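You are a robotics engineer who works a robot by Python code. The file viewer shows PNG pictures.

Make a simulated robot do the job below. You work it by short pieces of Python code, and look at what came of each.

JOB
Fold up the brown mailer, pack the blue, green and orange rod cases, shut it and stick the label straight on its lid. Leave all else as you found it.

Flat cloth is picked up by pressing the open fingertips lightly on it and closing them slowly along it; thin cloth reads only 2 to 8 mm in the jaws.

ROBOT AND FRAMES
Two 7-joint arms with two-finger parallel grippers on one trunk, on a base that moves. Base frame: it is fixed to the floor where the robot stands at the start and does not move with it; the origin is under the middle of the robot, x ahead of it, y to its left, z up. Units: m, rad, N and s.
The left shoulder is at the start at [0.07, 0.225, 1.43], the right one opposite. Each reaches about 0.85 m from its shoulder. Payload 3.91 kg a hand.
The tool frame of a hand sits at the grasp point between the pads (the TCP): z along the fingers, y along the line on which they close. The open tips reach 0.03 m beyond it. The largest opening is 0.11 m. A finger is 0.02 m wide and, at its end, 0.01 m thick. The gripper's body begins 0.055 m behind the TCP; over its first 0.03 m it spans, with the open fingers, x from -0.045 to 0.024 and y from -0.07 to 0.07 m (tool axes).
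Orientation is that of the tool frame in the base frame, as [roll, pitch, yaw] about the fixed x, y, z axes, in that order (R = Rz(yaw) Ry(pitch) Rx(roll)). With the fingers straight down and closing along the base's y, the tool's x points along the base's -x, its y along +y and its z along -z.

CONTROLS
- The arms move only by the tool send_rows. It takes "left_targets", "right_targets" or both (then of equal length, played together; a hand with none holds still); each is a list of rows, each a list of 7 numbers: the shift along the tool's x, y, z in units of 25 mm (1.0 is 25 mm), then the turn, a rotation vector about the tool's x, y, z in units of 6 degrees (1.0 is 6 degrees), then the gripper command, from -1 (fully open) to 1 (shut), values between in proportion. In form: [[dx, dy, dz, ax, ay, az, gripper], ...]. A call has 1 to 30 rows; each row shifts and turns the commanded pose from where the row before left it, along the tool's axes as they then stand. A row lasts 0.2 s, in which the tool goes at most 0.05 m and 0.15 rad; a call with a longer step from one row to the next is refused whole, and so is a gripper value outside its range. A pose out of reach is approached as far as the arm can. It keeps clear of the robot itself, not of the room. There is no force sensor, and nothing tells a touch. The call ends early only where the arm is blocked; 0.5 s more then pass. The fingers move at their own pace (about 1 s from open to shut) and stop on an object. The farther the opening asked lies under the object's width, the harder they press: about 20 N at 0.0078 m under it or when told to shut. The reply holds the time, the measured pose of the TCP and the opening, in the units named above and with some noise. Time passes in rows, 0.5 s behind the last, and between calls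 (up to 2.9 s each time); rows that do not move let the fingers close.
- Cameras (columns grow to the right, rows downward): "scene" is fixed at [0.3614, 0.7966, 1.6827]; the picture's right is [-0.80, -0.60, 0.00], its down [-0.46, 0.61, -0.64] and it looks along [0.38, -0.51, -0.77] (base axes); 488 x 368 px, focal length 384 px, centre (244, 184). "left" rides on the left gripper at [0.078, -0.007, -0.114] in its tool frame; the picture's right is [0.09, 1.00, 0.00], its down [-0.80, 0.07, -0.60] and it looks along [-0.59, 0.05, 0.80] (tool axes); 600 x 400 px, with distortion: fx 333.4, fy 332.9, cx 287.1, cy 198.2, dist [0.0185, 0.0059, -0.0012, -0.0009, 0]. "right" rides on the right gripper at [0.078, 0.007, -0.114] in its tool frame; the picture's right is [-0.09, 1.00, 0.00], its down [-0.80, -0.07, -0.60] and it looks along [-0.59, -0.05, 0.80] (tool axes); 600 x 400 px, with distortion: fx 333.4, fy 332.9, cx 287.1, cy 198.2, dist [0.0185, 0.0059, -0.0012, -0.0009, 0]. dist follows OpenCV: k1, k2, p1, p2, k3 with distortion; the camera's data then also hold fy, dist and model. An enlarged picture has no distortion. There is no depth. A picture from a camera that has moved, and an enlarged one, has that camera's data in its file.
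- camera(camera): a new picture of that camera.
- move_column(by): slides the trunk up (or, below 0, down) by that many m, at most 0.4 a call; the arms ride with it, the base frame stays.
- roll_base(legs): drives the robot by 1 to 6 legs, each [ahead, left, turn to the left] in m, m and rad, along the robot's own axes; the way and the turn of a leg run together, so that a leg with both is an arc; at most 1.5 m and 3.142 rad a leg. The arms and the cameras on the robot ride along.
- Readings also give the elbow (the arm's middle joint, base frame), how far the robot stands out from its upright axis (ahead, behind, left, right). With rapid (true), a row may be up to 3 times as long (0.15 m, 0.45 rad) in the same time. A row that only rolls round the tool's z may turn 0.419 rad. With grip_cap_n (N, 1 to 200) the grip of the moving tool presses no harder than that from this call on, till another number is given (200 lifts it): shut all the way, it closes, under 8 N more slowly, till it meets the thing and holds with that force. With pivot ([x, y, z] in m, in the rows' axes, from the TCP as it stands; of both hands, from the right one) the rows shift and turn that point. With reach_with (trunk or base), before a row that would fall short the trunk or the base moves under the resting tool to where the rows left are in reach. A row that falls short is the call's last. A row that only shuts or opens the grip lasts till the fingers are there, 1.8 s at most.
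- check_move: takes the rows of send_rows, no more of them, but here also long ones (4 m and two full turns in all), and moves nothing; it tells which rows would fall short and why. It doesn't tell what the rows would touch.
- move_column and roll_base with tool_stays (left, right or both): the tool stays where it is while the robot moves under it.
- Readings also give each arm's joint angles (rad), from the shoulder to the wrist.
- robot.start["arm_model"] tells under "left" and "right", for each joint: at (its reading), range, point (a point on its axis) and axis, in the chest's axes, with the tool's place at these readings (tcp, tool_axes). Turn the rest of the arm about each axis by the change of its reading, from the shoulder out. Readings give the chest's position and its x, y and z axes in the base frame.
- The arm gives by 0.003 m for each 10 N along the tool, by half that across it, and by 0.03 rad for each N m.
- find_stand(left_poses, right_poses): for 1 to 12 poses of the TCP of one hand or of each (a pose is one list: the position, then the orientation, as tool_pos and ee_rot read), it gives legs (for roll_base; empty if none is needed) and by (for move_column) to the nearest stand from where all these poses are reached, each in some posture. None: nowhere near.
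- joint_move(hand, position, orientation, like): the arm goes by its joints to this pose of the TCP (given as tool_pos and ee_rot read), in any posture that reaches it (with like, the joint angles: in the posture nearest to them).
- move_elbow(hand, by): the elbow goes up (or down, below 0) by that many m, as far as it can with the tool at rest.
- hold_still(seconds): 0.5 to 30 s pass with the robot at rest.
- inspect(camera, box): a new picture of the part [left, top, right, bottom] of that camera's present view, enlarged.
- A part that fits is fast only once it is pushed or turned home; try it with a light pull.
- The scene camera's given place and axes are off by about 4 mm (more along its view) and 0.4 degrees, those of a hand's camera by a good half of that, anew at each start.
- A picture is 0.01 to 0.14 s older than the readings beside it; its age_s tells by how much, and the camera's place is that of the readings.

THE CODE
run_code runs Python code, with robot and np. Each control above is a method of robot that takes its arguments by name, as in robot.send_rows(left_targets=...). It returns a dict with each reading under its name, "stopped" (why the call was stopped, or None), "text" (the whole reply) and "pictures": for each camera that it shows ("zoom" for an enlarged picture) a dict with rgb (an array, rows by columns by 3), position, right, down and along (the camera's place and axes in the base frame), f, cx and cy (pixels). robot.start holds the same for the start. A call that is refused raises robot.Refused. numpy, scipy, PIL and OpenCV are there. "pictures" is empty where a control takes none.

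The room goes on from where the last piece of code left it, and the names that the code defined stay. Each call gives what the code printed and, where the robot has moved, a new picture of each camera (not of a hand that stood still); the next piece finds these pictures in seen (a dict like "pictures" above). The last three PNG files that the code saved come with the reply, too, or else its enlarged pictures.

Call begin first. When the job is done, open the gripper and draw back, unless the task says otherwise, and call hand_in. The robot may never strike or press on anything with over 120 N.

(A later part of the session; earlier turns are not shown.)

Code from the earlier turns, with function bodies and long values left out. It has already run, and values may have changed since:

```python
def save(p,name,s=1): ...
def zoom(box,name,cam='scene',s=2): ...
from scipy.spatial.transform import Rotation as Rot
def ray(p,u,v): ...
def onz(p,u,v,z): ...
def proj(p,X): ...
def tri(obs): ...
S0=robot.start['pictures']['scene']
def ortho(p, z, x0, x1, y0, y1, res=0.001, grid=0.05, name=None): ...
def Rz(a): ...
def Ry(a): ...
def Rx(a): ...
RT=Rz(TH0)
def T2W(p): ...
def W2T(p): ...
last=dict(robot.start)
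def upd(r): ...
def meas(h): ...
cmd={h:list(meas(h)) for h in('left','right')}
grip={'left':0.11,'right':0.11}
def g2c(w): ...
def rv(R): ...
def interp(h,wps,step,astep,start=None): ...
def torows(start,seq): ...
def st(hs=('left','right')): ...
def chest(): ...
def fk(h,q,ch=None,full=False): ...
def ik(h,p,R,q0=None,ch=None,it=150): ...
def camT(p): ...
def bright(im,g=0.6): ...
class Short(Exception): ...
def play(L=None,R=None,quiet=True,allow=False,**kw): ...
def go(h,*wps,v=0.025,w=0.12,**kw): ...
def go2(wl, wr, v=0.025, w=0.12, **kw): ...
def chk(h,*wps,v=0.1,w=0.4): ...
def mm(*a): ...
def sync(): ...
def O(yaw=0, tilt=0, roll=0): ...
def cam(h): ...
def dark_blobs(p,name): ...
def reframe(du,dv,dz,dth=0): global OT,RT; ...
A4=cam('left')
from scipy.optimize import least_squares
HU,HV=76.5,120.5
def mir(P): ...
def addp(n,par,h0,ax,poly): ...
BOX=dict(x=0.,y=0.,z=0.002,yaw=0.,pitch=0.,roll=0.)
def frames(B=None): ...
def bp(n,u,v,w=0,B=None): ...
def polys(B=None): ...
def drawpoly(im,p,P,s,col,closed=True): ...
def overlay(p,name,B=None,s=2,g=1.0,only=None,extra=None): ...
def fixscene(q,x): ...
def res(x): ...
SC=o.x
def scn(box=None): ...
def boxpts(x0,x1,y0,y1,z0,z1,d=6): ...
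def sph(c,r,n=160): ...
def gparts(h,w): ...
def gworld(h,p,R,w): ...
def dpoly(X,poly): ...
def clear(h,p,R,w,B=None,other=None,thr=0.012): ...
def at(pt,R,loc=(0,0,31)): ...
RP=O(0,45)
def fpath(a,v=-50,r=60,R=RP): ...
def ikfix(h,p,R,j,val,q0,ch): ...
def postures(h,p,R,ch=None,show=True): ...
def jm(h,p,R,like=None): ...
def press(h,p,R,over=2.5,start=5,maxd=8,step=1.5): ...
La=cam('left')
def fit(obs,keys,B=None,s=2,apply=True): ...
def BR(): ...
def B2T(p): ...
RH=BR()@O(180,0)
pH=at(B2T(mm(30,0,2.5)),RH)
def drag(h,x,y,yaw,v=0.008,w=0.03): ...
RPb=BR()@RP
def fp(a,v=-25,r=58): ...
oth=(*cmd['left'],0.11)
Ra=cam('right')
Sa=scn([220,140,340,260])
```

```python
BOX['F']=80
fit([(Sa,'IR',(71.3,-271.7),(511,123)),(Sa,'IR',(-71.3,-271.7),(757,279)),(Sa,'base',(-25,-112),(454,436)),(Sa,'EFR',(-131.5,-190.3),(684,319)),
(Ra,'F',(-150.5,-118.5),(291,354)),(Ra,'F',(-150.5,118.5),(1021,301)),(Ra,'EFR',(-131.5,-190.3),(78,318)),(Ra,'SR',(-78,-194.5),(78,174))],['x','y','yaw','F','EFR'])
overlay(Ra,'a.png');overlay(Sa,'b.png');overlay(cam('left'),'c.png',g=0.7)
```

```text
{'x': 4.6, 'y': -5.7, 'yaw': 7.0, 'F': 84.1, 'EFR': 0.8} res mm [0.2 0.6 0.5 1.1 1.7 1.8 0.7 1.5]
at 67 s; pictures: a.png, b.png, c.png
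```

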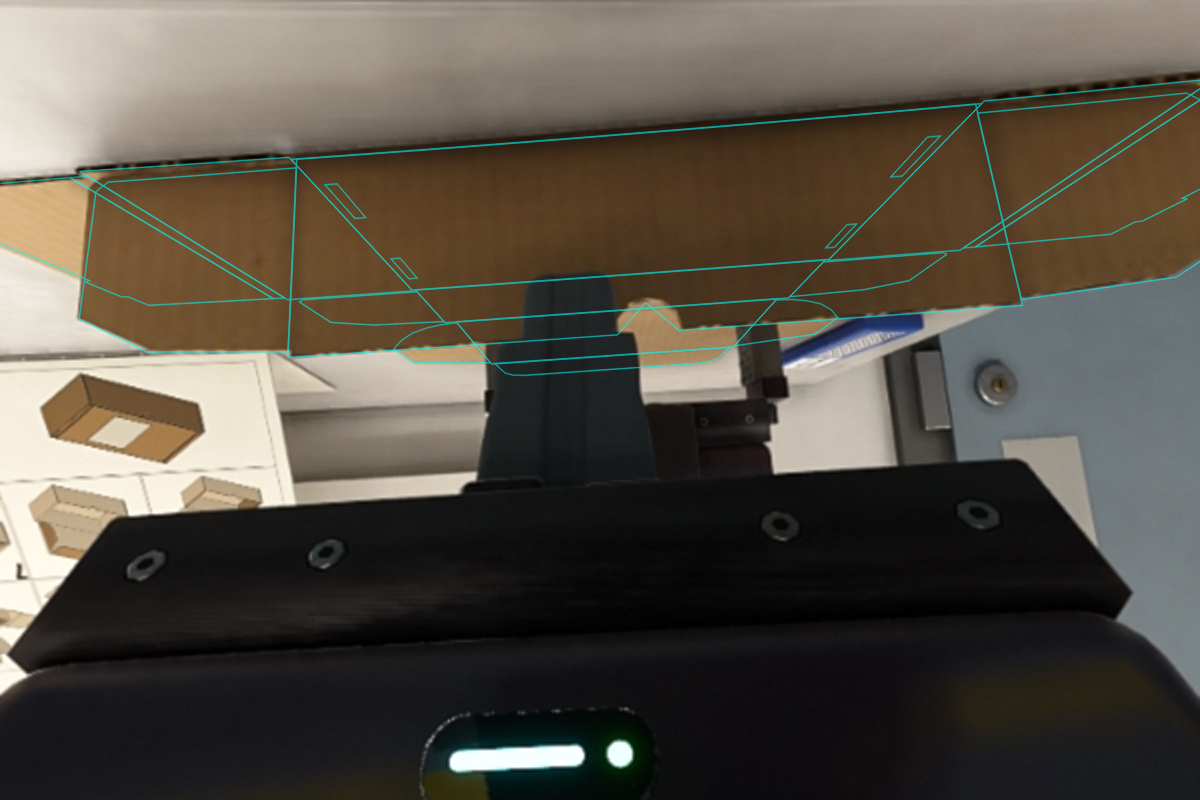

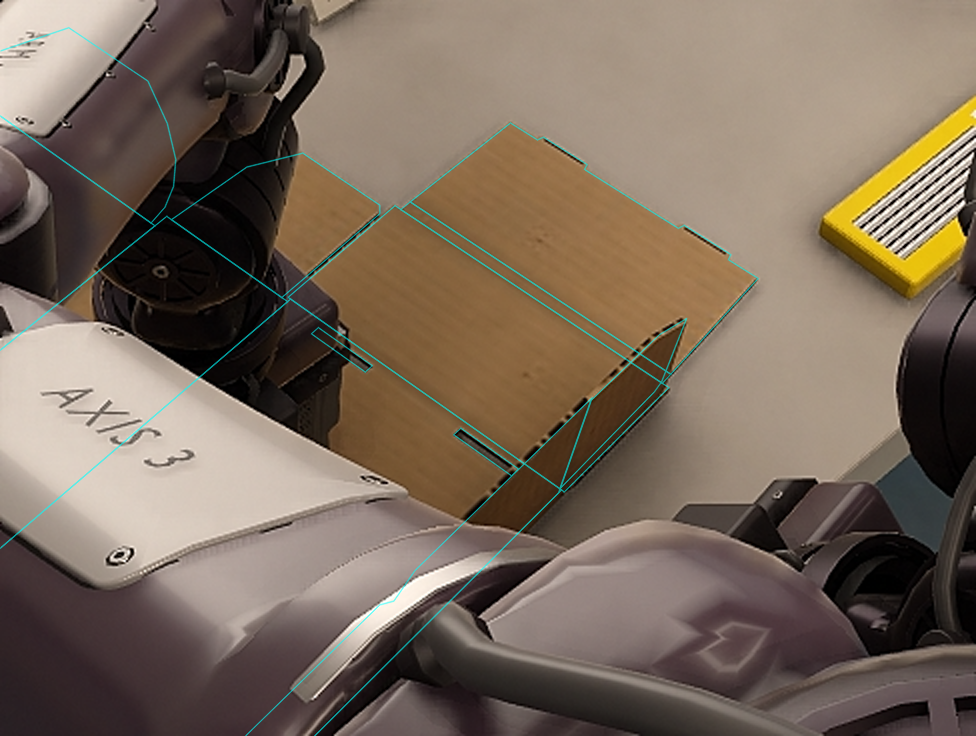

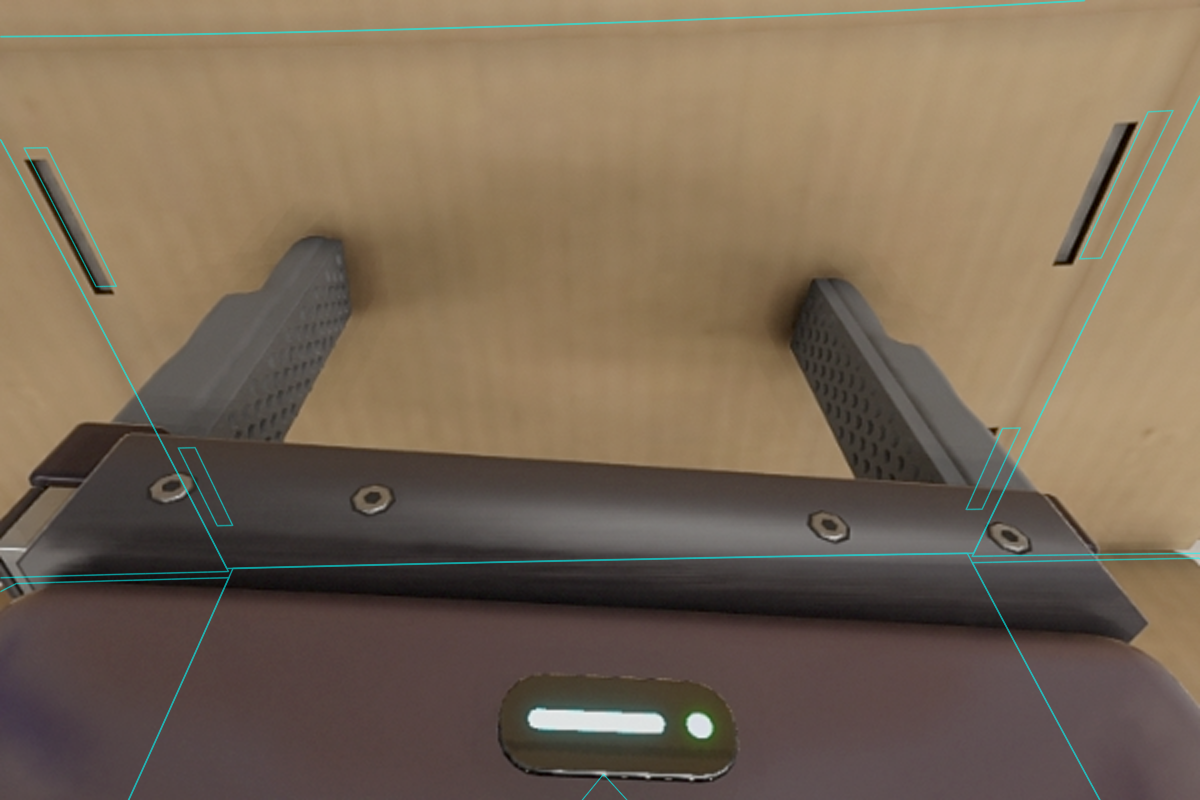

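```python
Lb=cam('left')
HC={'left':np.zeros(6),'right':np.zeros(6)}
def fixhand(q,x):
    q=dict(q); A=np.stack([q['right'],q['down'],q['along']],1); q['position']=q['position']+A@x[:3]; A=A@Rot.from_rotvec(x[3:]).as_matrix()
    q['right'],q['down'],q['along']=A.T; return q
B0=dict(BOX,x=0,y=0,yaw=0,F=0); B1=dict(BOX,x=0.0158,y=-0.004,yaw=8.0); B2=dict(BOX)
obsL=[(A4,B0,'IL',(71.3,271.7),(303*2,160*2)),(A4,B0,'SL',(78,194.5),(220*2,161*2)),(A4,B0,'base',(-25,112),(97*2,43*2)),(A4,B0,'base',(25,112),(118*2,104*2)),
(La,B1,'base',(56.5,112),(836,86)),(La,B1,'base',(25,112),(657,95)),(La,B1,'base',(-25,112),(390,104)),(La,B1,'base',(-56.5,112),(224,108)),
(Lb,B2,'base',(56.5,112),(46,160)),(Lb,B2,'base',(25,112),(114,294)),(Lb,B2,'base',(56.5,-112),(1115,123)),(Lb,B2,'base',(25,-112),(1052,266))]
def resL(x):
    e=[]
    for p,B,n,uv,px in obsL:
        q=fixhand(p,x); X=bp(n,*uv,0,B); d=np.linalg.norm(X-q['position']); e+=list((proj(q,X)[0]-np.array(px)/2)*d/q['f']*1000)
    return np.r_[e,x[:3]/0.0025,x[3:]/0.005]
print(np.round(resL(np.zeros(6)),1)); o=least_squares(resL,np.zeros(6)); print(o.x,np.round(o.fun,1)); HC['left']=o.x
def cam(h,box=None):
    if box is None: return fixhand(camT(robot.camera(camera=h)['pictures'][h]),HC[h])
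    return fixhand(camT(robot.inspect(camera=h,box=box)['pictures']['zoom']),HC[h])
RPb=BR()@RP
def fp(a,v=-25,r=58): return B2T(fpath(a,v,r))
print(clear('right',fp(140),RPb,0,dict(BOX,F=140),(*cmd['left'],0.11)))
go('right',(fp(75),RPb))
def rep(a): e=BR().T@(meas('right')[0]-cmd['right'][0]); print(a,np.round(e*1000,1))
prev=75
for a in(82,100,120,130,139):
    go('right',*[(fp(b),) for b in np.linspace(prev,a,4)[1:]]); rep(a); prev=a
Ra=cam('right'); overlay(Ra,'a.png',dict(BOX,F=139))
for a in(120,100,80):
    go('right',*[(fp(b),) for b in np.linspace(prev,a,4)[1:]]); rep(a); prev=a
go('right',(fp(75)+mm(-50,0,30),))
Ra=cam('right'); overlay(Ra,'b.png',dict(BOX,F=90))
Sa=scn([220,140,340,260]); overlay(Sa,'c.png',dict(BOX,F=90))
```

```text
[-4.6  5.5 -1.7  4.  -2.2  4.1 -3.3  4.7  1.3  4.6  2.1  3.9  2.4  3.9  3.4  4.3  0.4 -3.4  0.7 -2.3  9.3 -3.1  8.2 -2.1  0.   0.   0.   0.   0.   0. ]
[ 0.0045  0.0004 -0.0035 -0.0103 -0.011  -0.0064] [-5.4  2.1 -1.6  0.1 -0.7  1.4 -1.8  1.1 -3.1  4.2 -1.3  3.5  0.4  3.3  2.4  3.5  1.3 -4.9  1.3 -4.9  3.6 -3.6  3.  -3.2  1.8  0.2 -1.4 -2.1 -2.2 -1.3]
{'f/F': 0.0, 'f/hand': 29.2}
82 [-0.8  0.5 -0.3]
100 [-0.4  0.3  0.7]
120 [-0.9 -0.7 -0. ]
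130 [-2.5  1.  -0.3]
139 [-4.5  1.   2.9]
120 [-0.9  0.4 -0.4]
100 [-0.2 -0.  -0.1]
80 [-1.4 -1.6 -0. ]
at 76 s; pictures: scene, right, a.png, b.png, c.png
```

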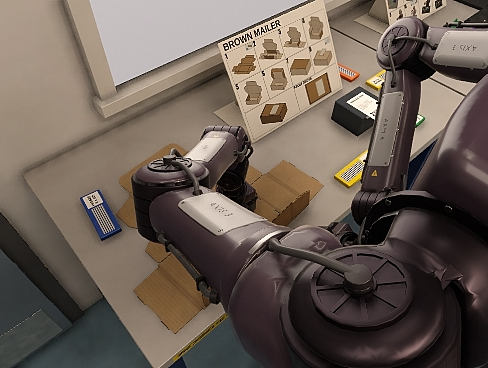

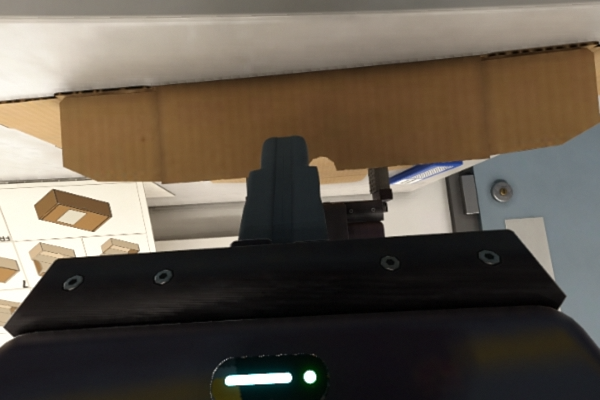

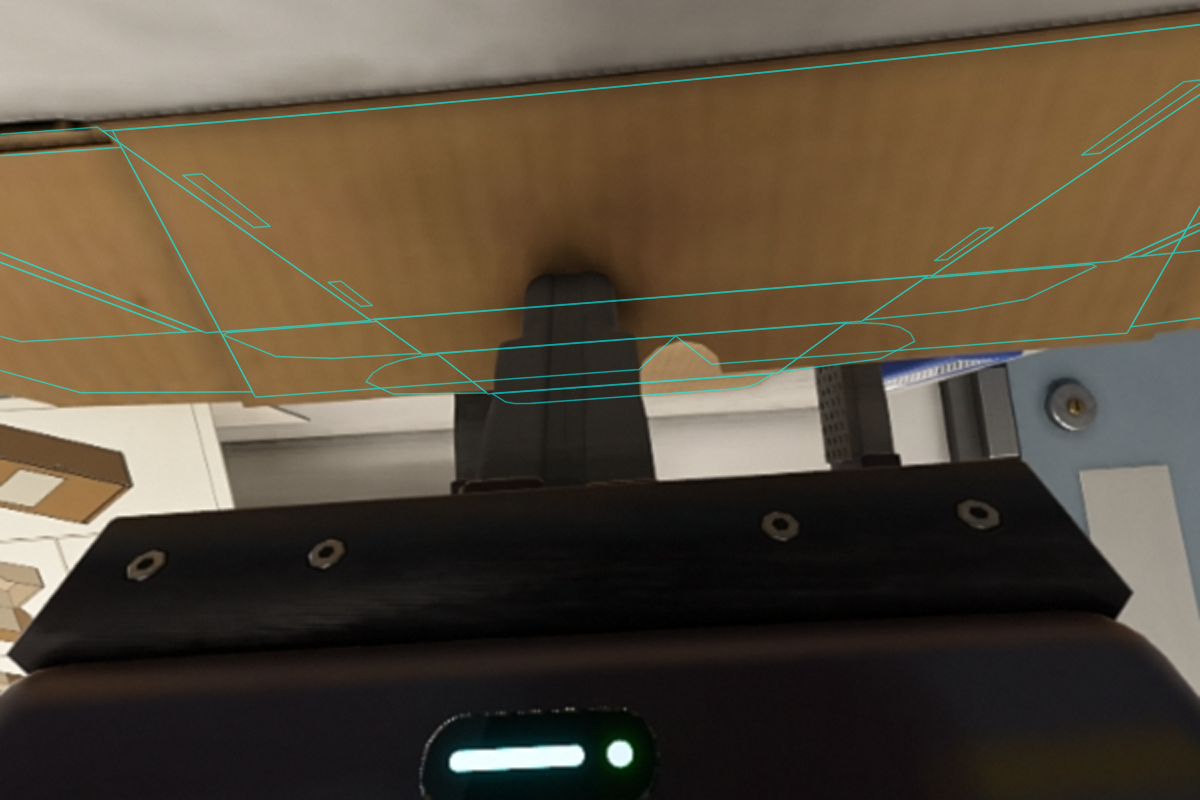

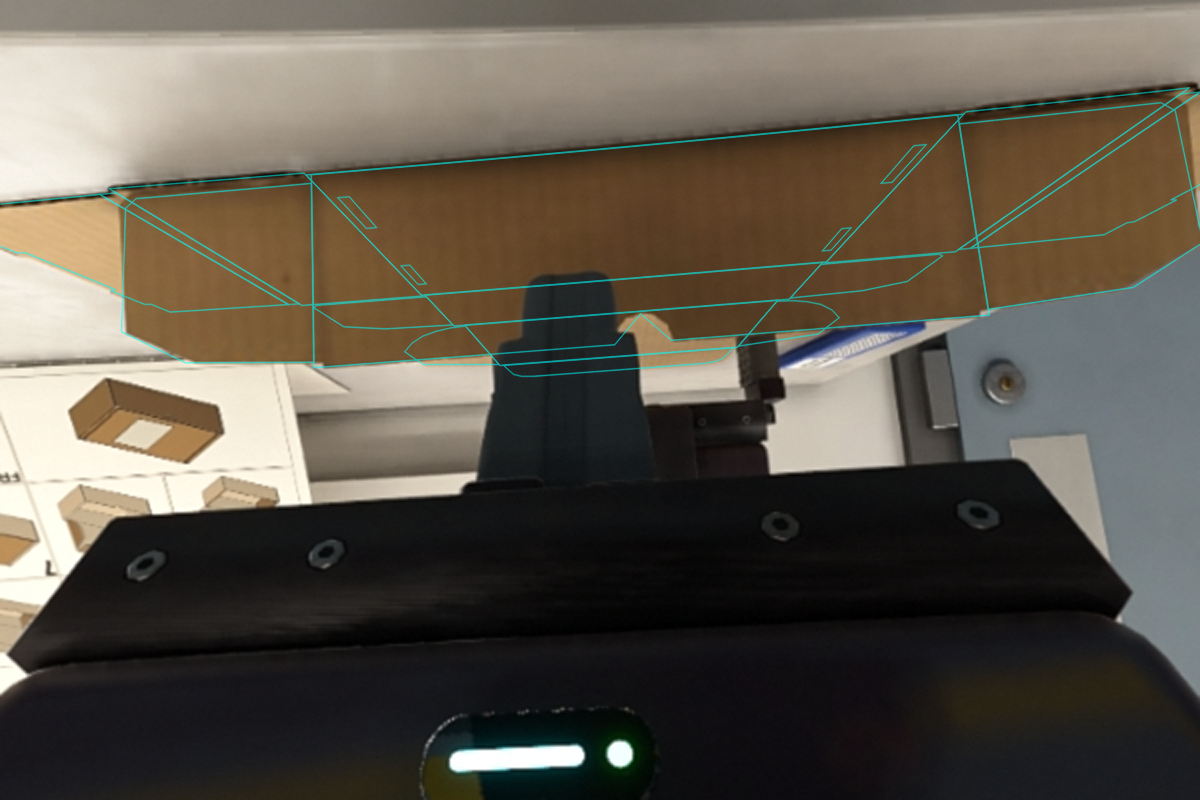

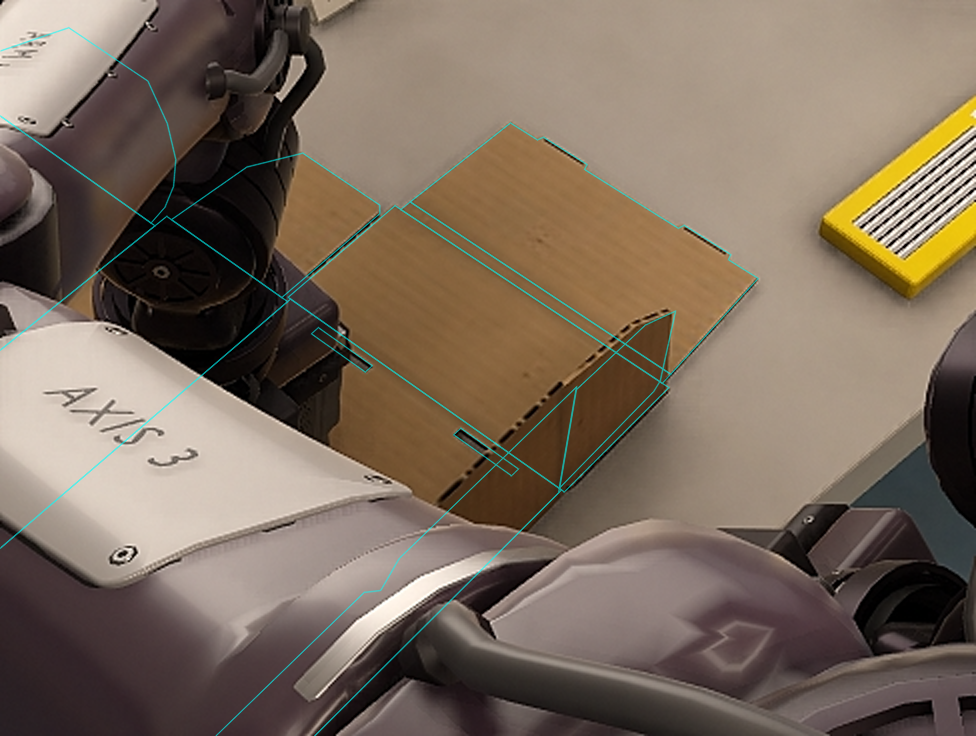

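```python
fit([(Sa,'F',(-150.5,-118.5),(563,381)),(Sa,'EFR',(-131.5,-190.3),(673,310))],['F','EFR'])
def resL(x):
    e=[]
    for p,B,n,uv,px in obsL:
        q=fixhand(p,x[:6]); q['position']=q['position']+np.r_[x[6:],0]; X=bp(n,*uv,0,B); d=np.linalg.norm(X-q['position']); e+=list((proj(q,X)[0]-np.array(px)/2)*d/q['f']*1000)
    return np.r_[e,x[:3]/0.003,x[3:6]/0.005,x[6:]/0.005]
o=least_squares(resL,np.zeros(8)); print(o.x,np.round(o.fun,1)); xL=o.x
for h,p in(('left',Lb),('right',cam('right'))):
    pt,Rt=meas(h)
    for x in (np.zeros(6),xL[:6]):
        q=fixhand(p,x); w=grip[h]*500
        print(h,proj(q,[pt+Rt@mm(10,s*w,30) for s in(1,-1)]).ravel()*2)
print(last['robot x, y, heading'],chest())
```

```text
{'F': 94.8, 'EFR': -2.0} res mm [1.  0.2]
[-0.0016  0.0007 -0.0021 -0.0045  0.0052  0.0038  0.0032 -0.0031] [-1.4  1.2  1.4 -0.1  1.  -0.8 -0.2  0.4 -1.   0.2 -0.2 -0.1 -0.5 -0.1 -0.2 -0.  -0.1 -0.1 -0.1 -0.1  0.4  0.2  0.5 -0.4 -0.5  0.2 -0.7 -0.9  1.   0.8  0.6
 -0.6]
left [818.3057 284.2841 346.7023 246.4184]
left [817.3299 278.8984 351.9089 242.7488]
right [576.1869 260.1745 576.1869 260.1745]
right [578.6737 255.772  578.6737 255.772 ]
[0.2191, 0.4821, -0.221] (array([-0.4606, -0.0075,  0.5695]), array([[ 1.    ,  0.0051,  0.0034],
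       [-0.0051,  1.    , -0.0004],
       [-0.0033,  0.0004,  1.    ]]))
at 76 s; pictures: none, as the robot has not moved
```

```python
HC['left']=xL[:6]; OFF={'left':np.r_[xL[6:],0],'right':np.zeros(3)}
def meas(h): return W2T(last[h+'_tool_pos'])+OFF[h], RT.T@Rot.from_euler('xyz',last[h+'_ee_rot']).as_matrix()
cmd['left'][0]=cmd['left'][0]+OFF['left']
def cam(h,box=None):
    p=robot.camera(camera=h)['pictures'][h] if box is None else robot.inspect(camera=h,box=box)['pictures']['zoom']
    q=fixhand(camT(p),HC[h]); q['position']=q['position']+OFF[h]; return q
def jm(h,p,R,like=None):
    kw={} if like is None else {'like':[float(x) for x in like]}
    r=upd(robot.joint_move(hand=h,position=[float(x) for x in T2W(p-OFF[h])],orientation=[float(x) for x in Rot.from_matrix(RT@R).as_euler('xyz')],**kw))
    if r['stopped']: print('!!',r['stopped'])
    m=meas(h)
    cmd[h]=[np.array(p,float),R.copy()] if np.linalg.norm(m[0]-p)<0.005 else list(m)
    return r
S0T=fixscene(camT(S0),SC)
ortho(S0T,0.016,-0.2,0.6,-0.95,0.4,res=0.001,grid=0.05,name='a.png');
go('left',(cmd['left'][0]+mm(0,0,40),),(mm(-10,20,160),),(mm(0,280,160),O(-90,20)))
st()
```

```text
left p [ -0.4 279.1 160.6] err [-0.4 -0.9  0.6] rot err [ 0.1 -0.1 -0. ] open 0.11 q [ 1.16  1.11 -1.54  1.59 -1.08  0.13  0.44]
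right p [-162.4  -43.8  100.8] err [ 1.1  1.4 -1.2] rot err [ 0.1 -0.1  0.3] open 0.0 q [ 1.2   0.25 -2.46  2.02 -0.09 -1.48  2.43]
at 81 s; pictures: scene, left, a.png
```

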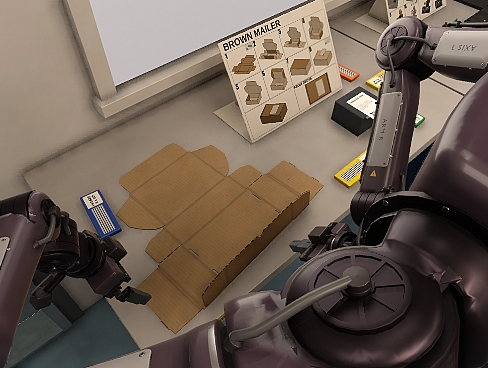

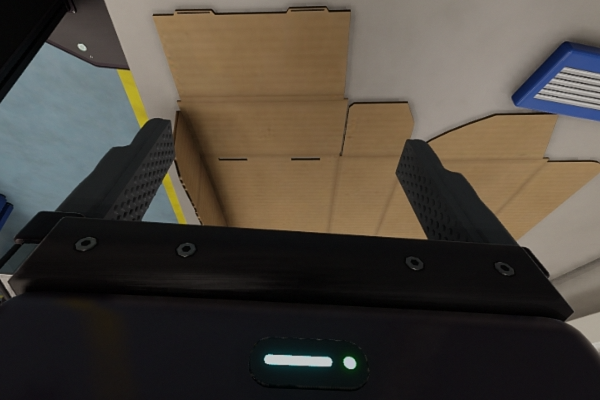

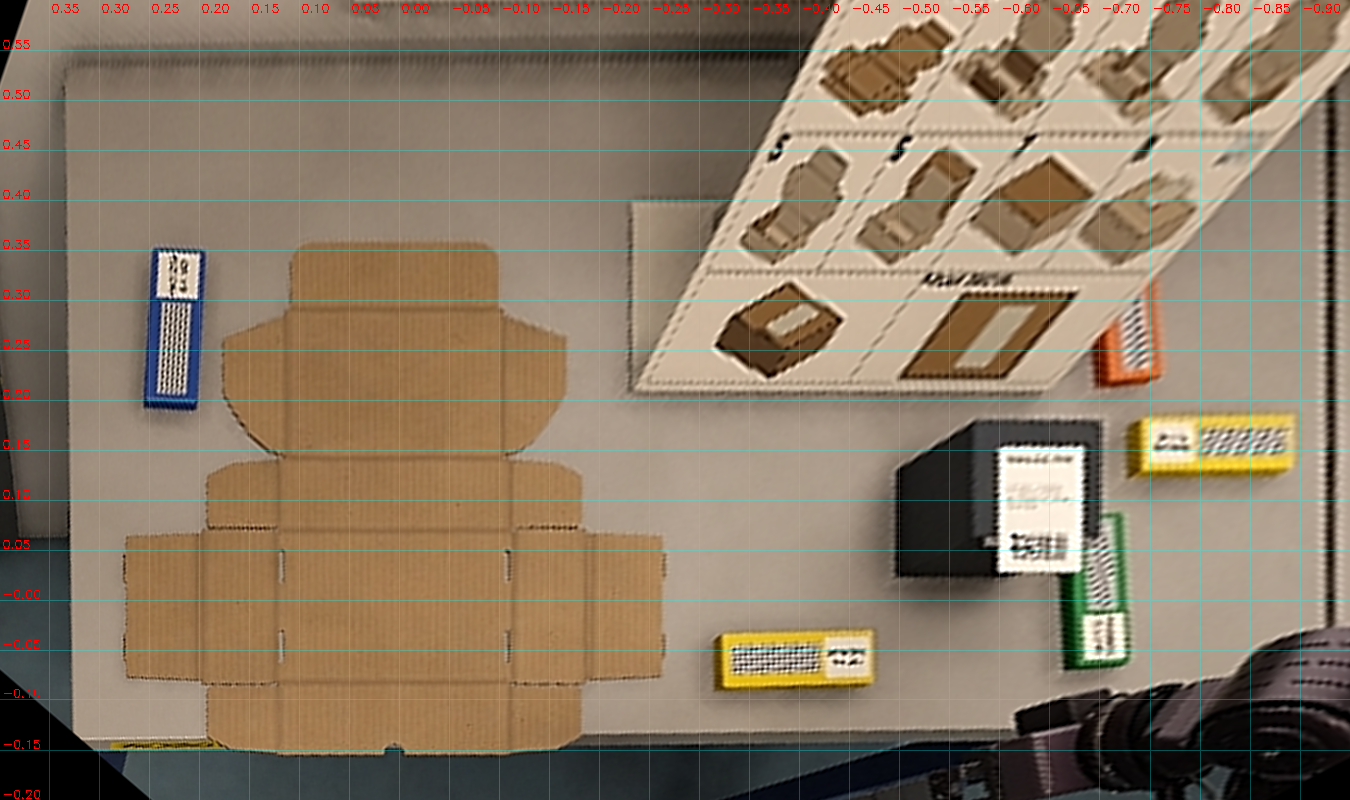

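```python
def hingeR(a):  # rotation that carries an upright front wall to angle a
    return Ry(np.radians(a-90))
Rg=BR()@hingeR(BOX['F'])@O(90,10); pg=at(bp('F',-HU-36,-22),Rg)
up=-Rg[:,2]
print(clear('right',pg,Rg,0.05))
chk('right',(mm(-150,-60,160),O(30,25),0.05),(pg+up*0.075,Rg),(pg,))
go('right',(mm(-150,-60,160),O(30,25),0.05),(pg+up*0.075,Rg)); st(['right'])
overlay(cam('right'),'a.png')
```

```text
{}
right 7 every row is in reach
right p [-55.2 -51.9 141.3] err [-0.4  1.7 -0.6] rot err [-0.2 -0.2  0.3] open 0.0495 q [ 1.46  0.42 -1.99  1.67 -1.   -0.    1.11]
at 85 s; pictures: scene, right, a.png
```

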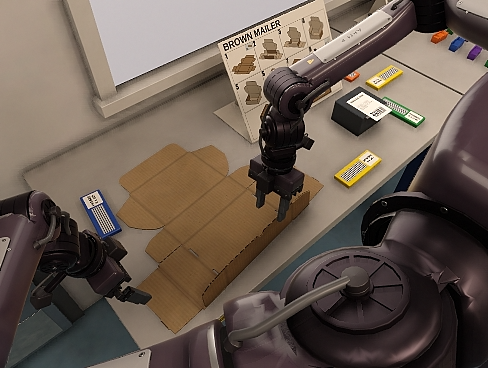

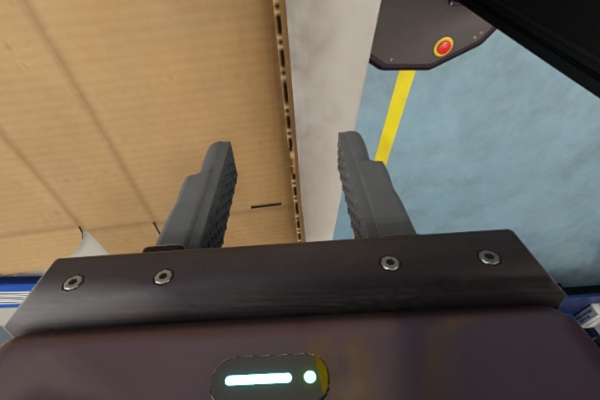

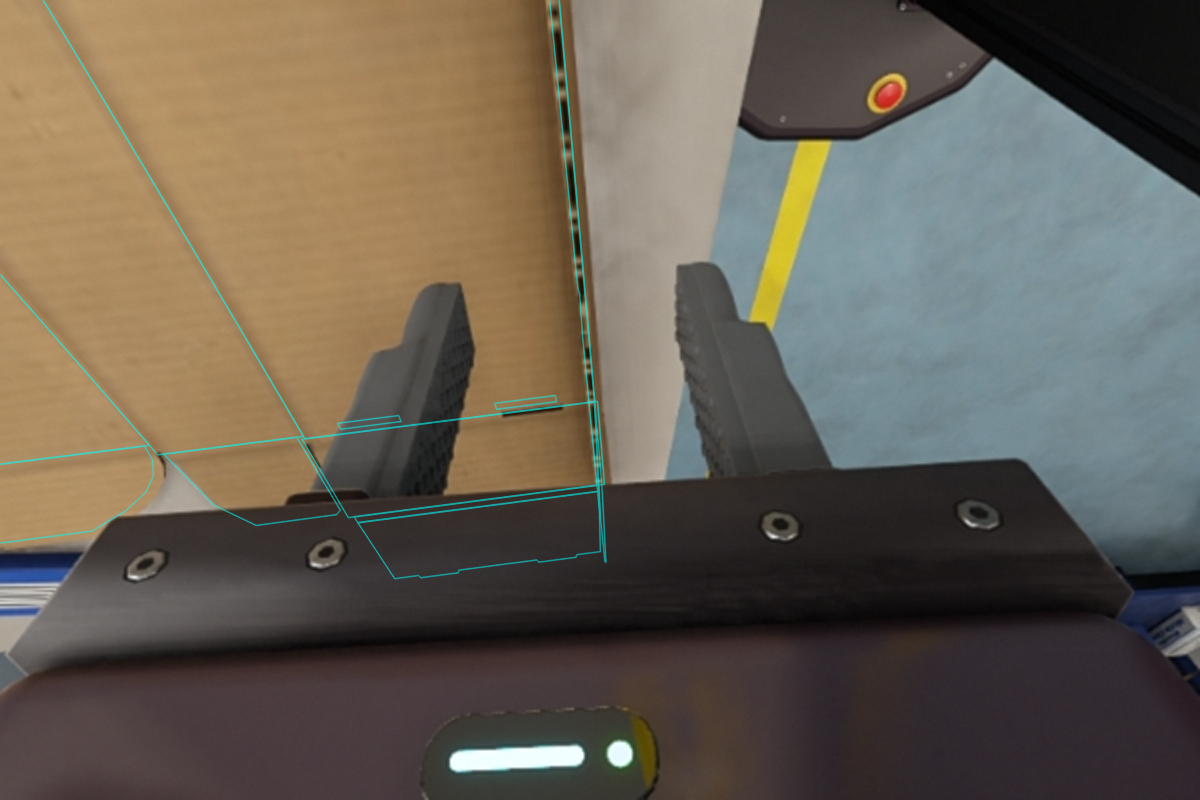

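```python
overlay(scn([110,135,340,335]),'a.png'); overlay(cam('right'),'b.png')
go('right',(pg,),v=0.015); go('right',(None,None,0.0)); st(['right'])
overlay(cam('left'),'c.png',g=0.7)
```

```text
right p [-65.5 -41.9  66.1] err [-2.9 -0.5 -2.2] rot err [-0.3  0.1  0.4] open 0.0025 q [ 1.3   0.31 -2.05  1.48 -0.88 -0.05  1.03]
at 88 s; pictures: scene, right, a.png, b.png, c.png
```

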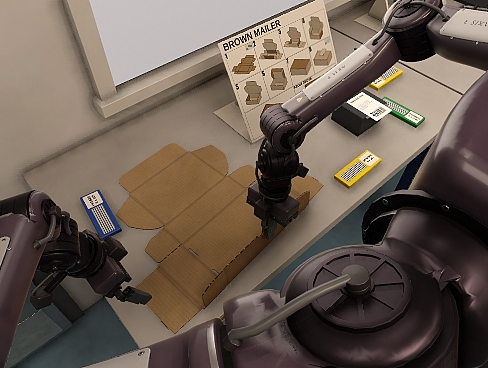

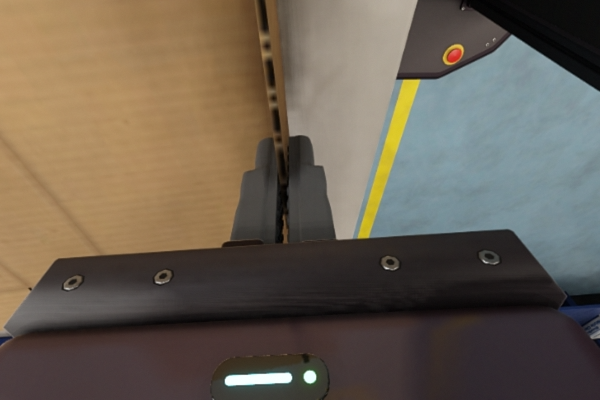

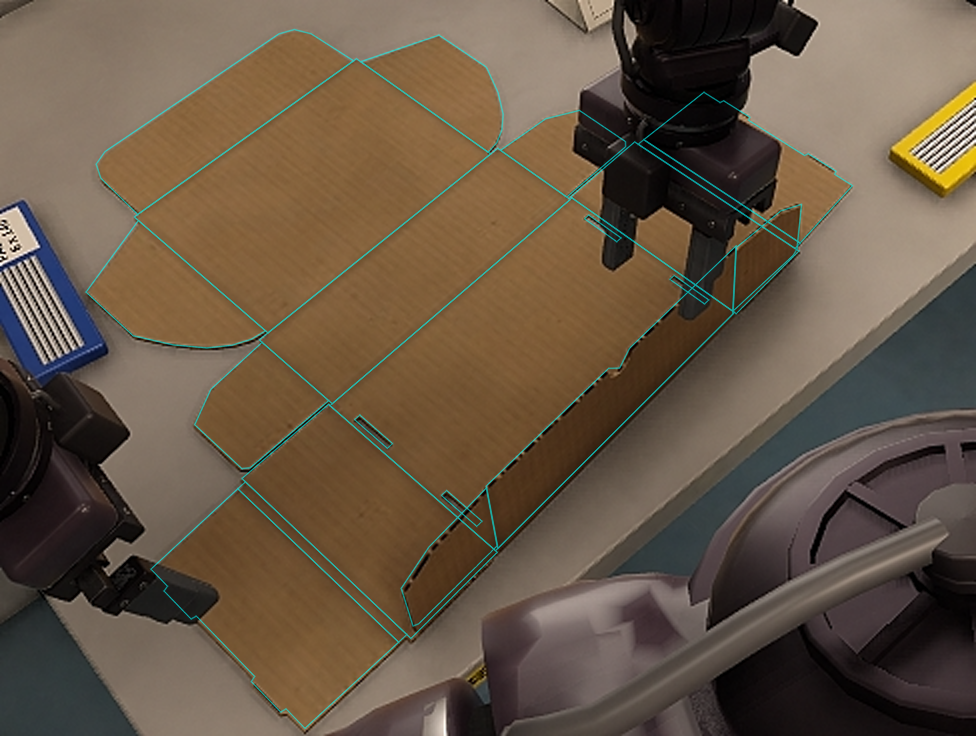

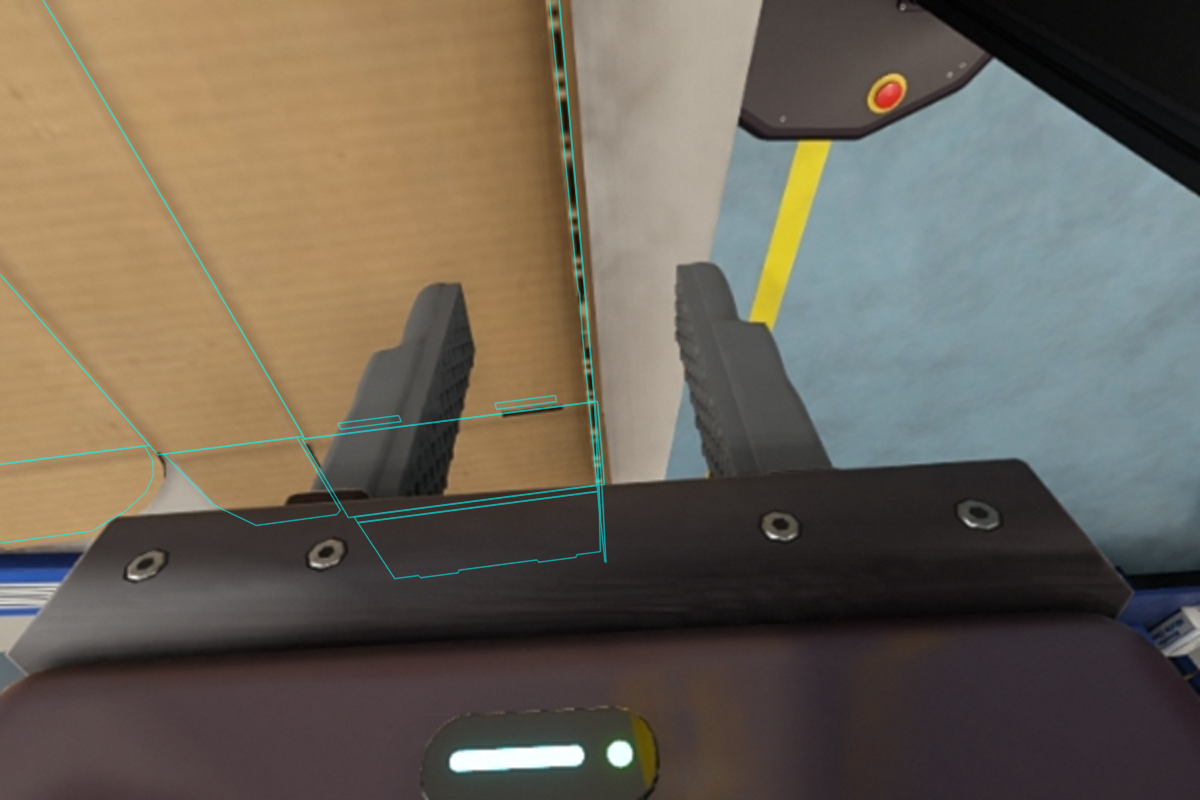

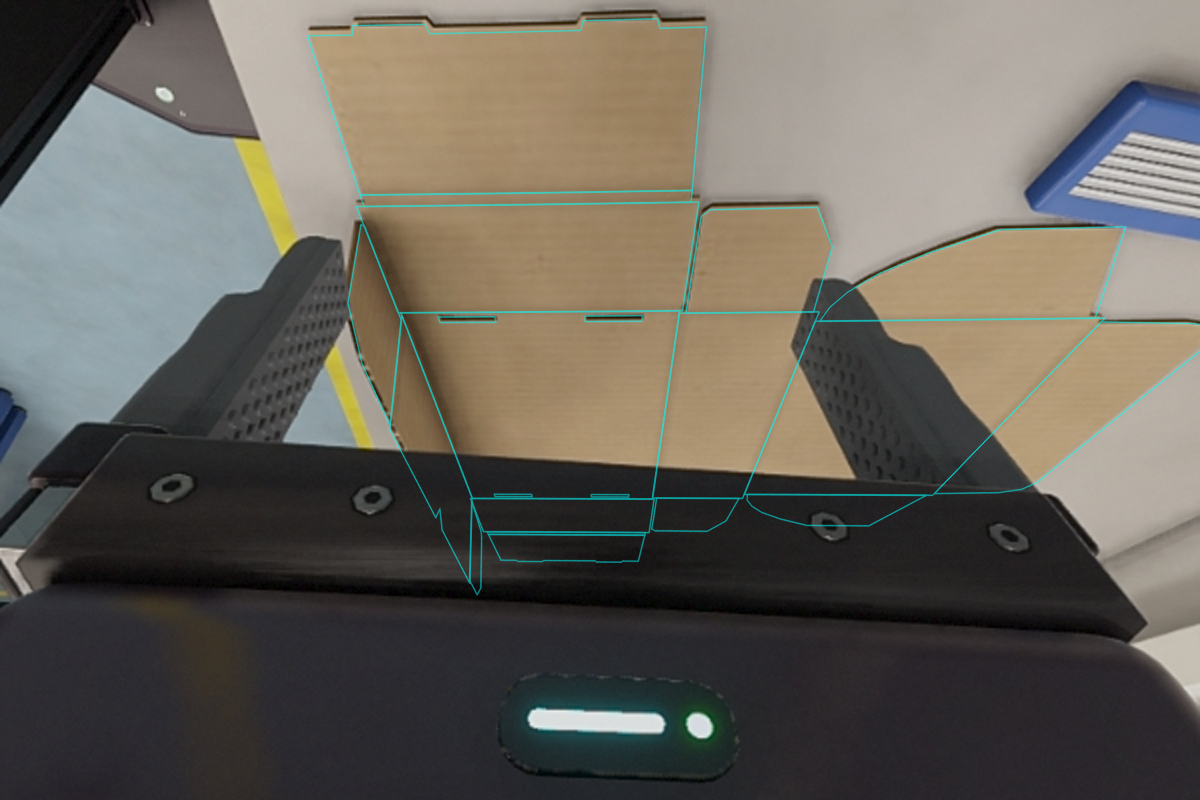

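```python
def attach(h,n):
    R,t=frames()[n]; p,Rt=cmd[h]; return (R.T@(p-t),R.T@Rt)
def held(rel,n,B):
    R,t=frames(B)[n]; return (R@rel[0]+t,R@rel[1])
rel=attach('right','F')
Bs=[dict(BOX,z=0.005),dict(BOX,z=0.005,x=-0.02,y=-0.003,yaw=0),dict(BOX,z=0.005,x=-0.072,y=0,yaw=0)]
go('right',*[held(rel,'F',B) for B in Bs],v=0.012,w=0.04); BOX.update(Bs[-1])
st(['right']); overlay(scn([110,135,340,335]),'a.png')
p,R=cmd['right']
go('right',(p+mm(0,0,70),R),v=0.012)
overlay(cam('left'),'b.png',g=0.7); overlay(scn([110,135,340,335]),'c.png')
```

```text
right p [-143.9  -28.8   70.8] err [-1.  -1.4 -0.5] rot err [-0.2  0.2  0.3] open 0.0024 q [ 1.25  0.37 -2.04  1.74 -0.88 -0.26  1.29]
at 92 s; pictures: scene, right, a.png, b.png, c.png
```

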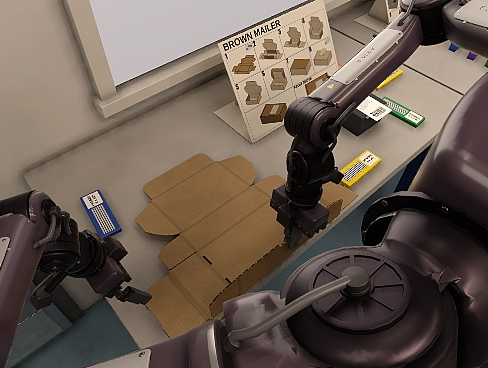

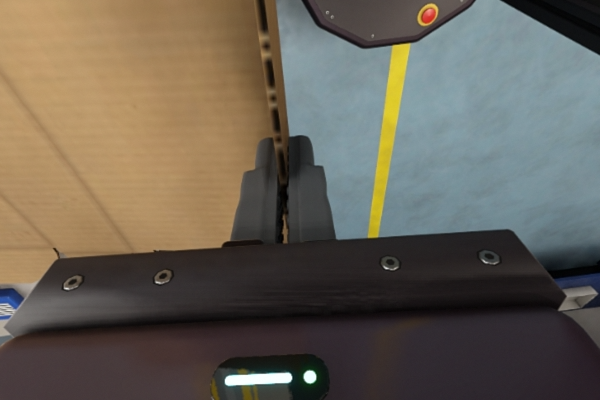

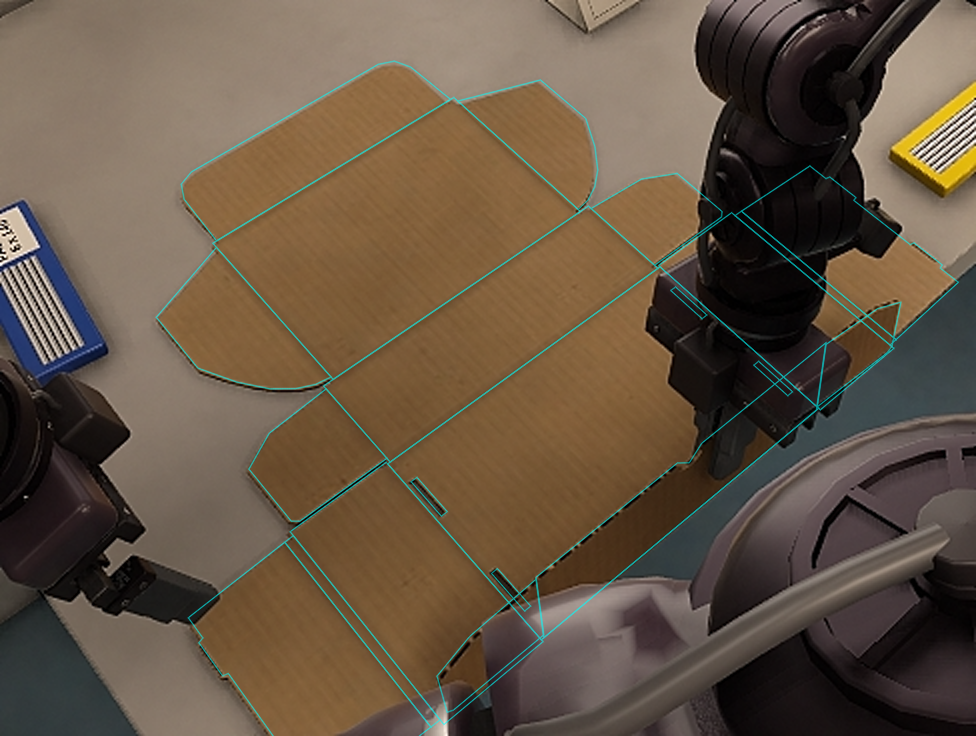

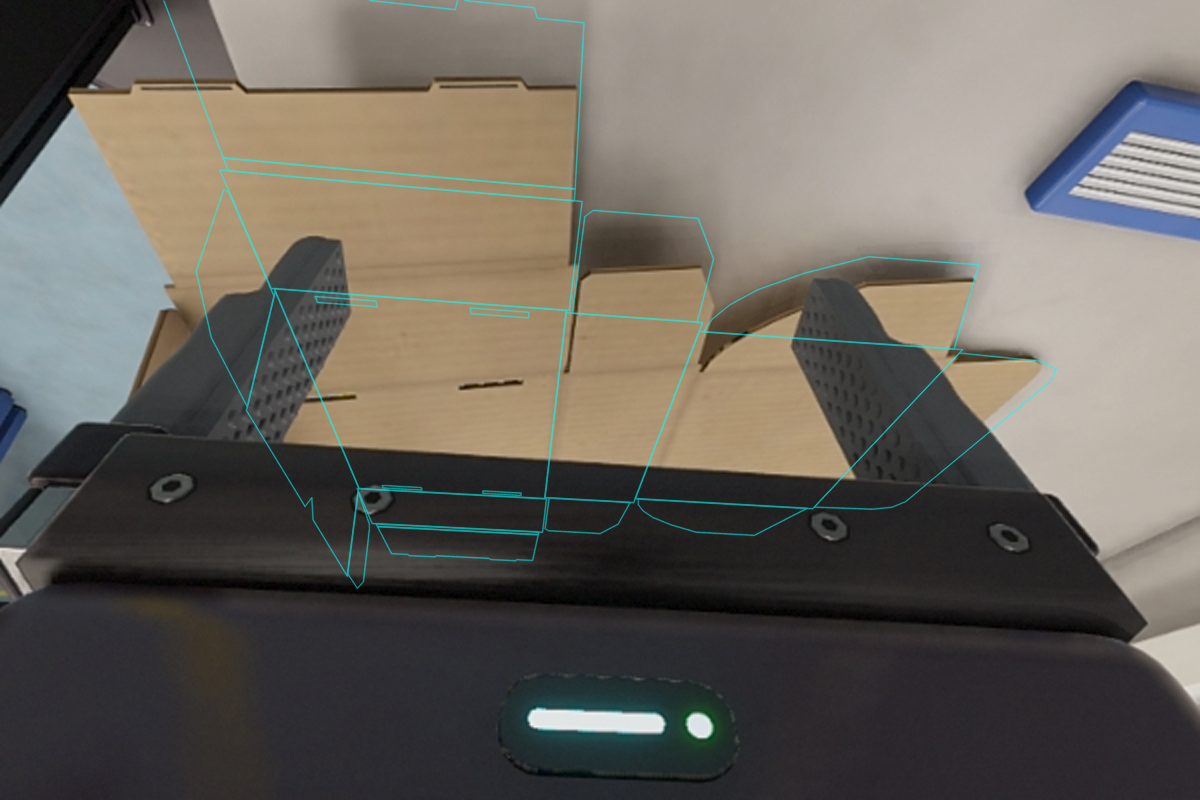

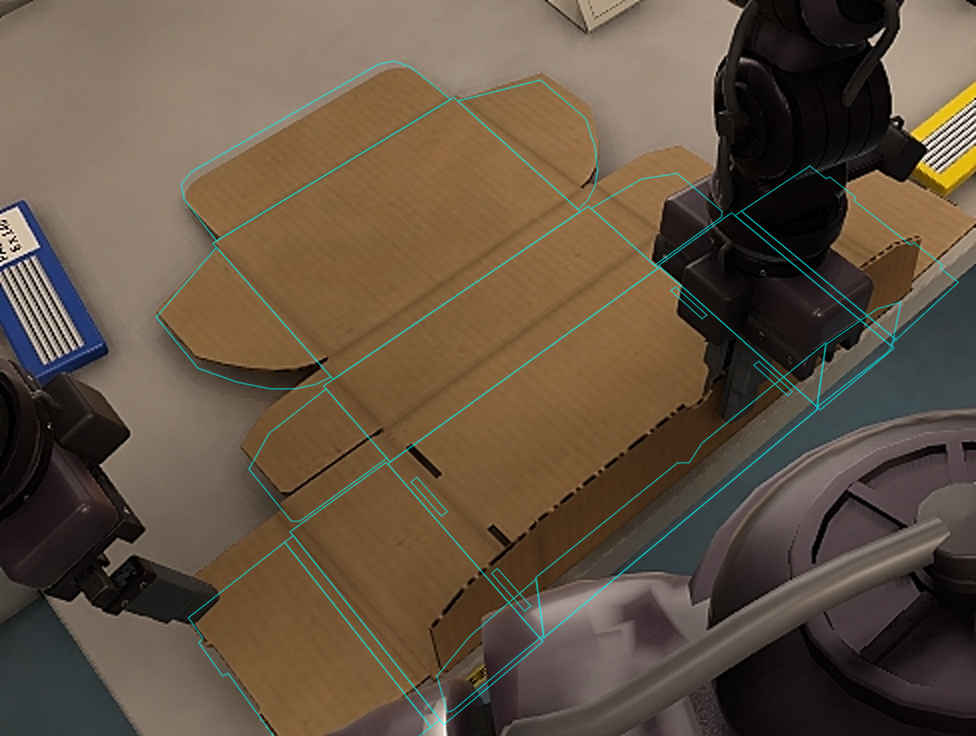

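```python
go('left',(mm(60,330,170),O(-90,45),0.0))
r=upd(robot.move_column(by=-0.13,tool_stays='both')); print(r['stopped'],r['trunk travel left (down, up)']); st()
for roll in(0,90,-90,180):
    R=O(-90,80,roll); print('roll',roll,'cam dir',np.round(R[:,0],2))
    postures('left',at(mm(95,100,62),R),R)
```

```text
None [-0.795, 0.145]
left p [ 60.2 329.5 170.9] err [ 0.2 -0.5  0.9] rot err [-0.1  0.1  0.3] open 0.0 q [ 1.43  1.09 -1.55  1.17 -1.35  0.76  0.13]
right p [-144.6  -27.2  140.5] err [-1.6  0.2 -0.8] rot err [ 0.  -0.1  0.2] open 0.0024 q [ 1.62  0.49 -1.76  2.15 -1.23  0.01  1.65]
roll 0 cam dir [-0.    0.17 -0.98]
[ 1.01  0.45 -1.31  0.5  -1.27  1.16 -0.14] elbow [-152.  329.  297.] j5 [105. 335. 173.]
[ 1.    0.45 -2.14  0.5   1.28  1.16  2.04] elbow [-164.  331.  280.] j5 [ 33. 352.  75.]
[ 1.03  0.7  -1.65  0.97 -0.22  1.19  0.77] elbow [-184.  394.  314.] j5 [ 46. 336. 154.]
[ 1.07  0.7  -1.8   0.98  0.11  1.19  1.03] elbow [-181.  394.  319.] j5 [ 35. 339. 141.]
roll 90 cam dir [ 1.  0. -0.]
[ 1.01  0.45 -1.31  0.5  -1.27  1.16 -1.72] elbow [-152.  329.  297.] j5 [105. 335. 173.]
[ 1.    0.45 -2.14  0.5   1.27  1.16  0.47] elbow [-165.  331.  280.] j5 [ 33. 352.  75.]
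[ 1.07  0.7  -1.8   0.98  0.1   1.19 -0.55] elbow [-181.  394.  319.] j5 [ 35. 339. 141.]
[ 1.03  0.7  -1.66  0.97 -0.21  1.19 -0.79] elbow [-184.  394.  314.] j5 [ 46. 336. 154.]
roll -90 cam dir [-1. -0. -0.]
[ 0.84  0.2  -1.56  0.06  1.41  1.71 -2.47] elbow [-170.  256.  241.] j5 [ 37. 315.  53.]
[ 1.01  0.45 -1.31  0.5  -1.27  1.16  1.43] elbow [-152.  329.  297.] j5 [105. 335. 173.]
[ 1.03  0.7  -1.65  0.97 -0.21  1.19  2.35] elbow [-184.  394.  314.] j5 [ 46. 336. 154.]
roll 180 cam dir [ 0.   -0.17  0.98]
[ 0.84  0.2  -1.56  0.06  1.41  1.71 -0.9 ] elbow [-170.  256.  241.] j5 [ 37. 315.  53.]
[ 1.    0.45 -2.14  0.5   1.27  1.16 -1.1 ] elbow [-165.  331.  280.] j5 [ 33. 352.  75.]
[ 1.01  0.45 -1.31  0.5  -1.27  1.16  3.  ] elbow [-152.  329.  297.] j5 [105. 335. 173.]
[ 1.07  0.7  -1.8   0.98  0.09  1.19 -2.12] elbow [-181.  394.  319.] j5 [ 35. 338. 141.]
[ 1.03  0.7  -1.66  0.97 -0.21  1.19 -2.36] elbow [-184.  394.  314.] j5 [ 46. 336. 154.]
at 96 s; pictures: scene, left
```

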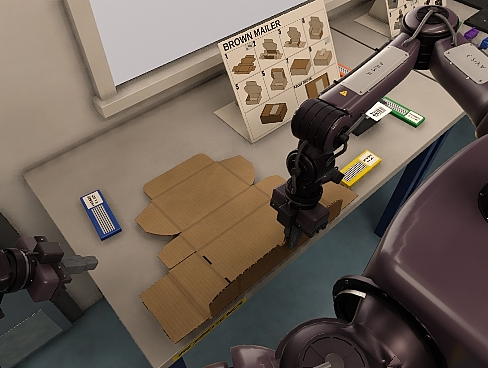

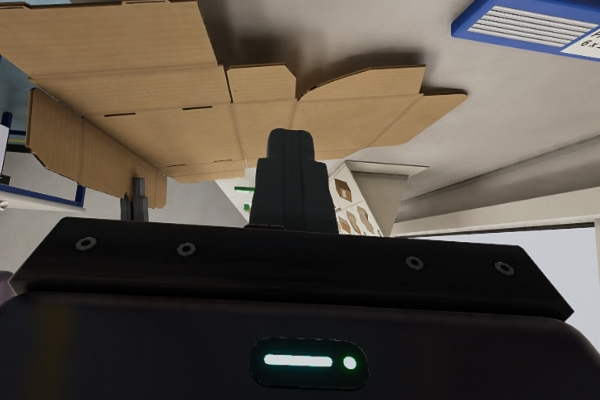

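```python
def hingepose(u,z,pitch,**k):
    B=dict(BOX,pitch=pitch,**k); B['x']=0;B['z']=0
    hpt=bp('base',-HU,0,0,B); B['x']=u/1000-hpt[0]; B['z']=z/1000-hpt[2]; return B
B1=hingepose(-142,140,17)
go('right',held(rel,'F',B1),v=0.012,w=0.04); BOX.update(B1)
RL=O(-90,70,180)
chk('left',(mm(100,300,140),O(-90,55,90)),(mm(110,270,110),RL),w=0.2)
go('left',(mm(100,300,140),O(-90,55,90)),(mm(110,270,110),RL)); st()
Sa=scn([110,135,340,335]); overlay(Sa,'a.png'); La=cam('left'); overlay(La,'b.png',g=0.7)
```

```text
left 16 every row is in reach
left p [108.8 267.6 110.9] err [-1.2 -2.4  0.9] rot err [ 0.2  0.1 -0.2] open 0.0 q [ 1.31  0.86 -2.01  0.92 -0.06  1.36 -2.21]
right p [-118.3  -27.2  200.7] err [-1.   0.2 -1.1] rot err [ 0.1 -0.2  0.4] open 0.0024 q [ 1.78  0.45 -1.79  1.92 -1.23  0.51  1.53]
at 105 s; pictures: scene, right, left, a.png, b.png
```

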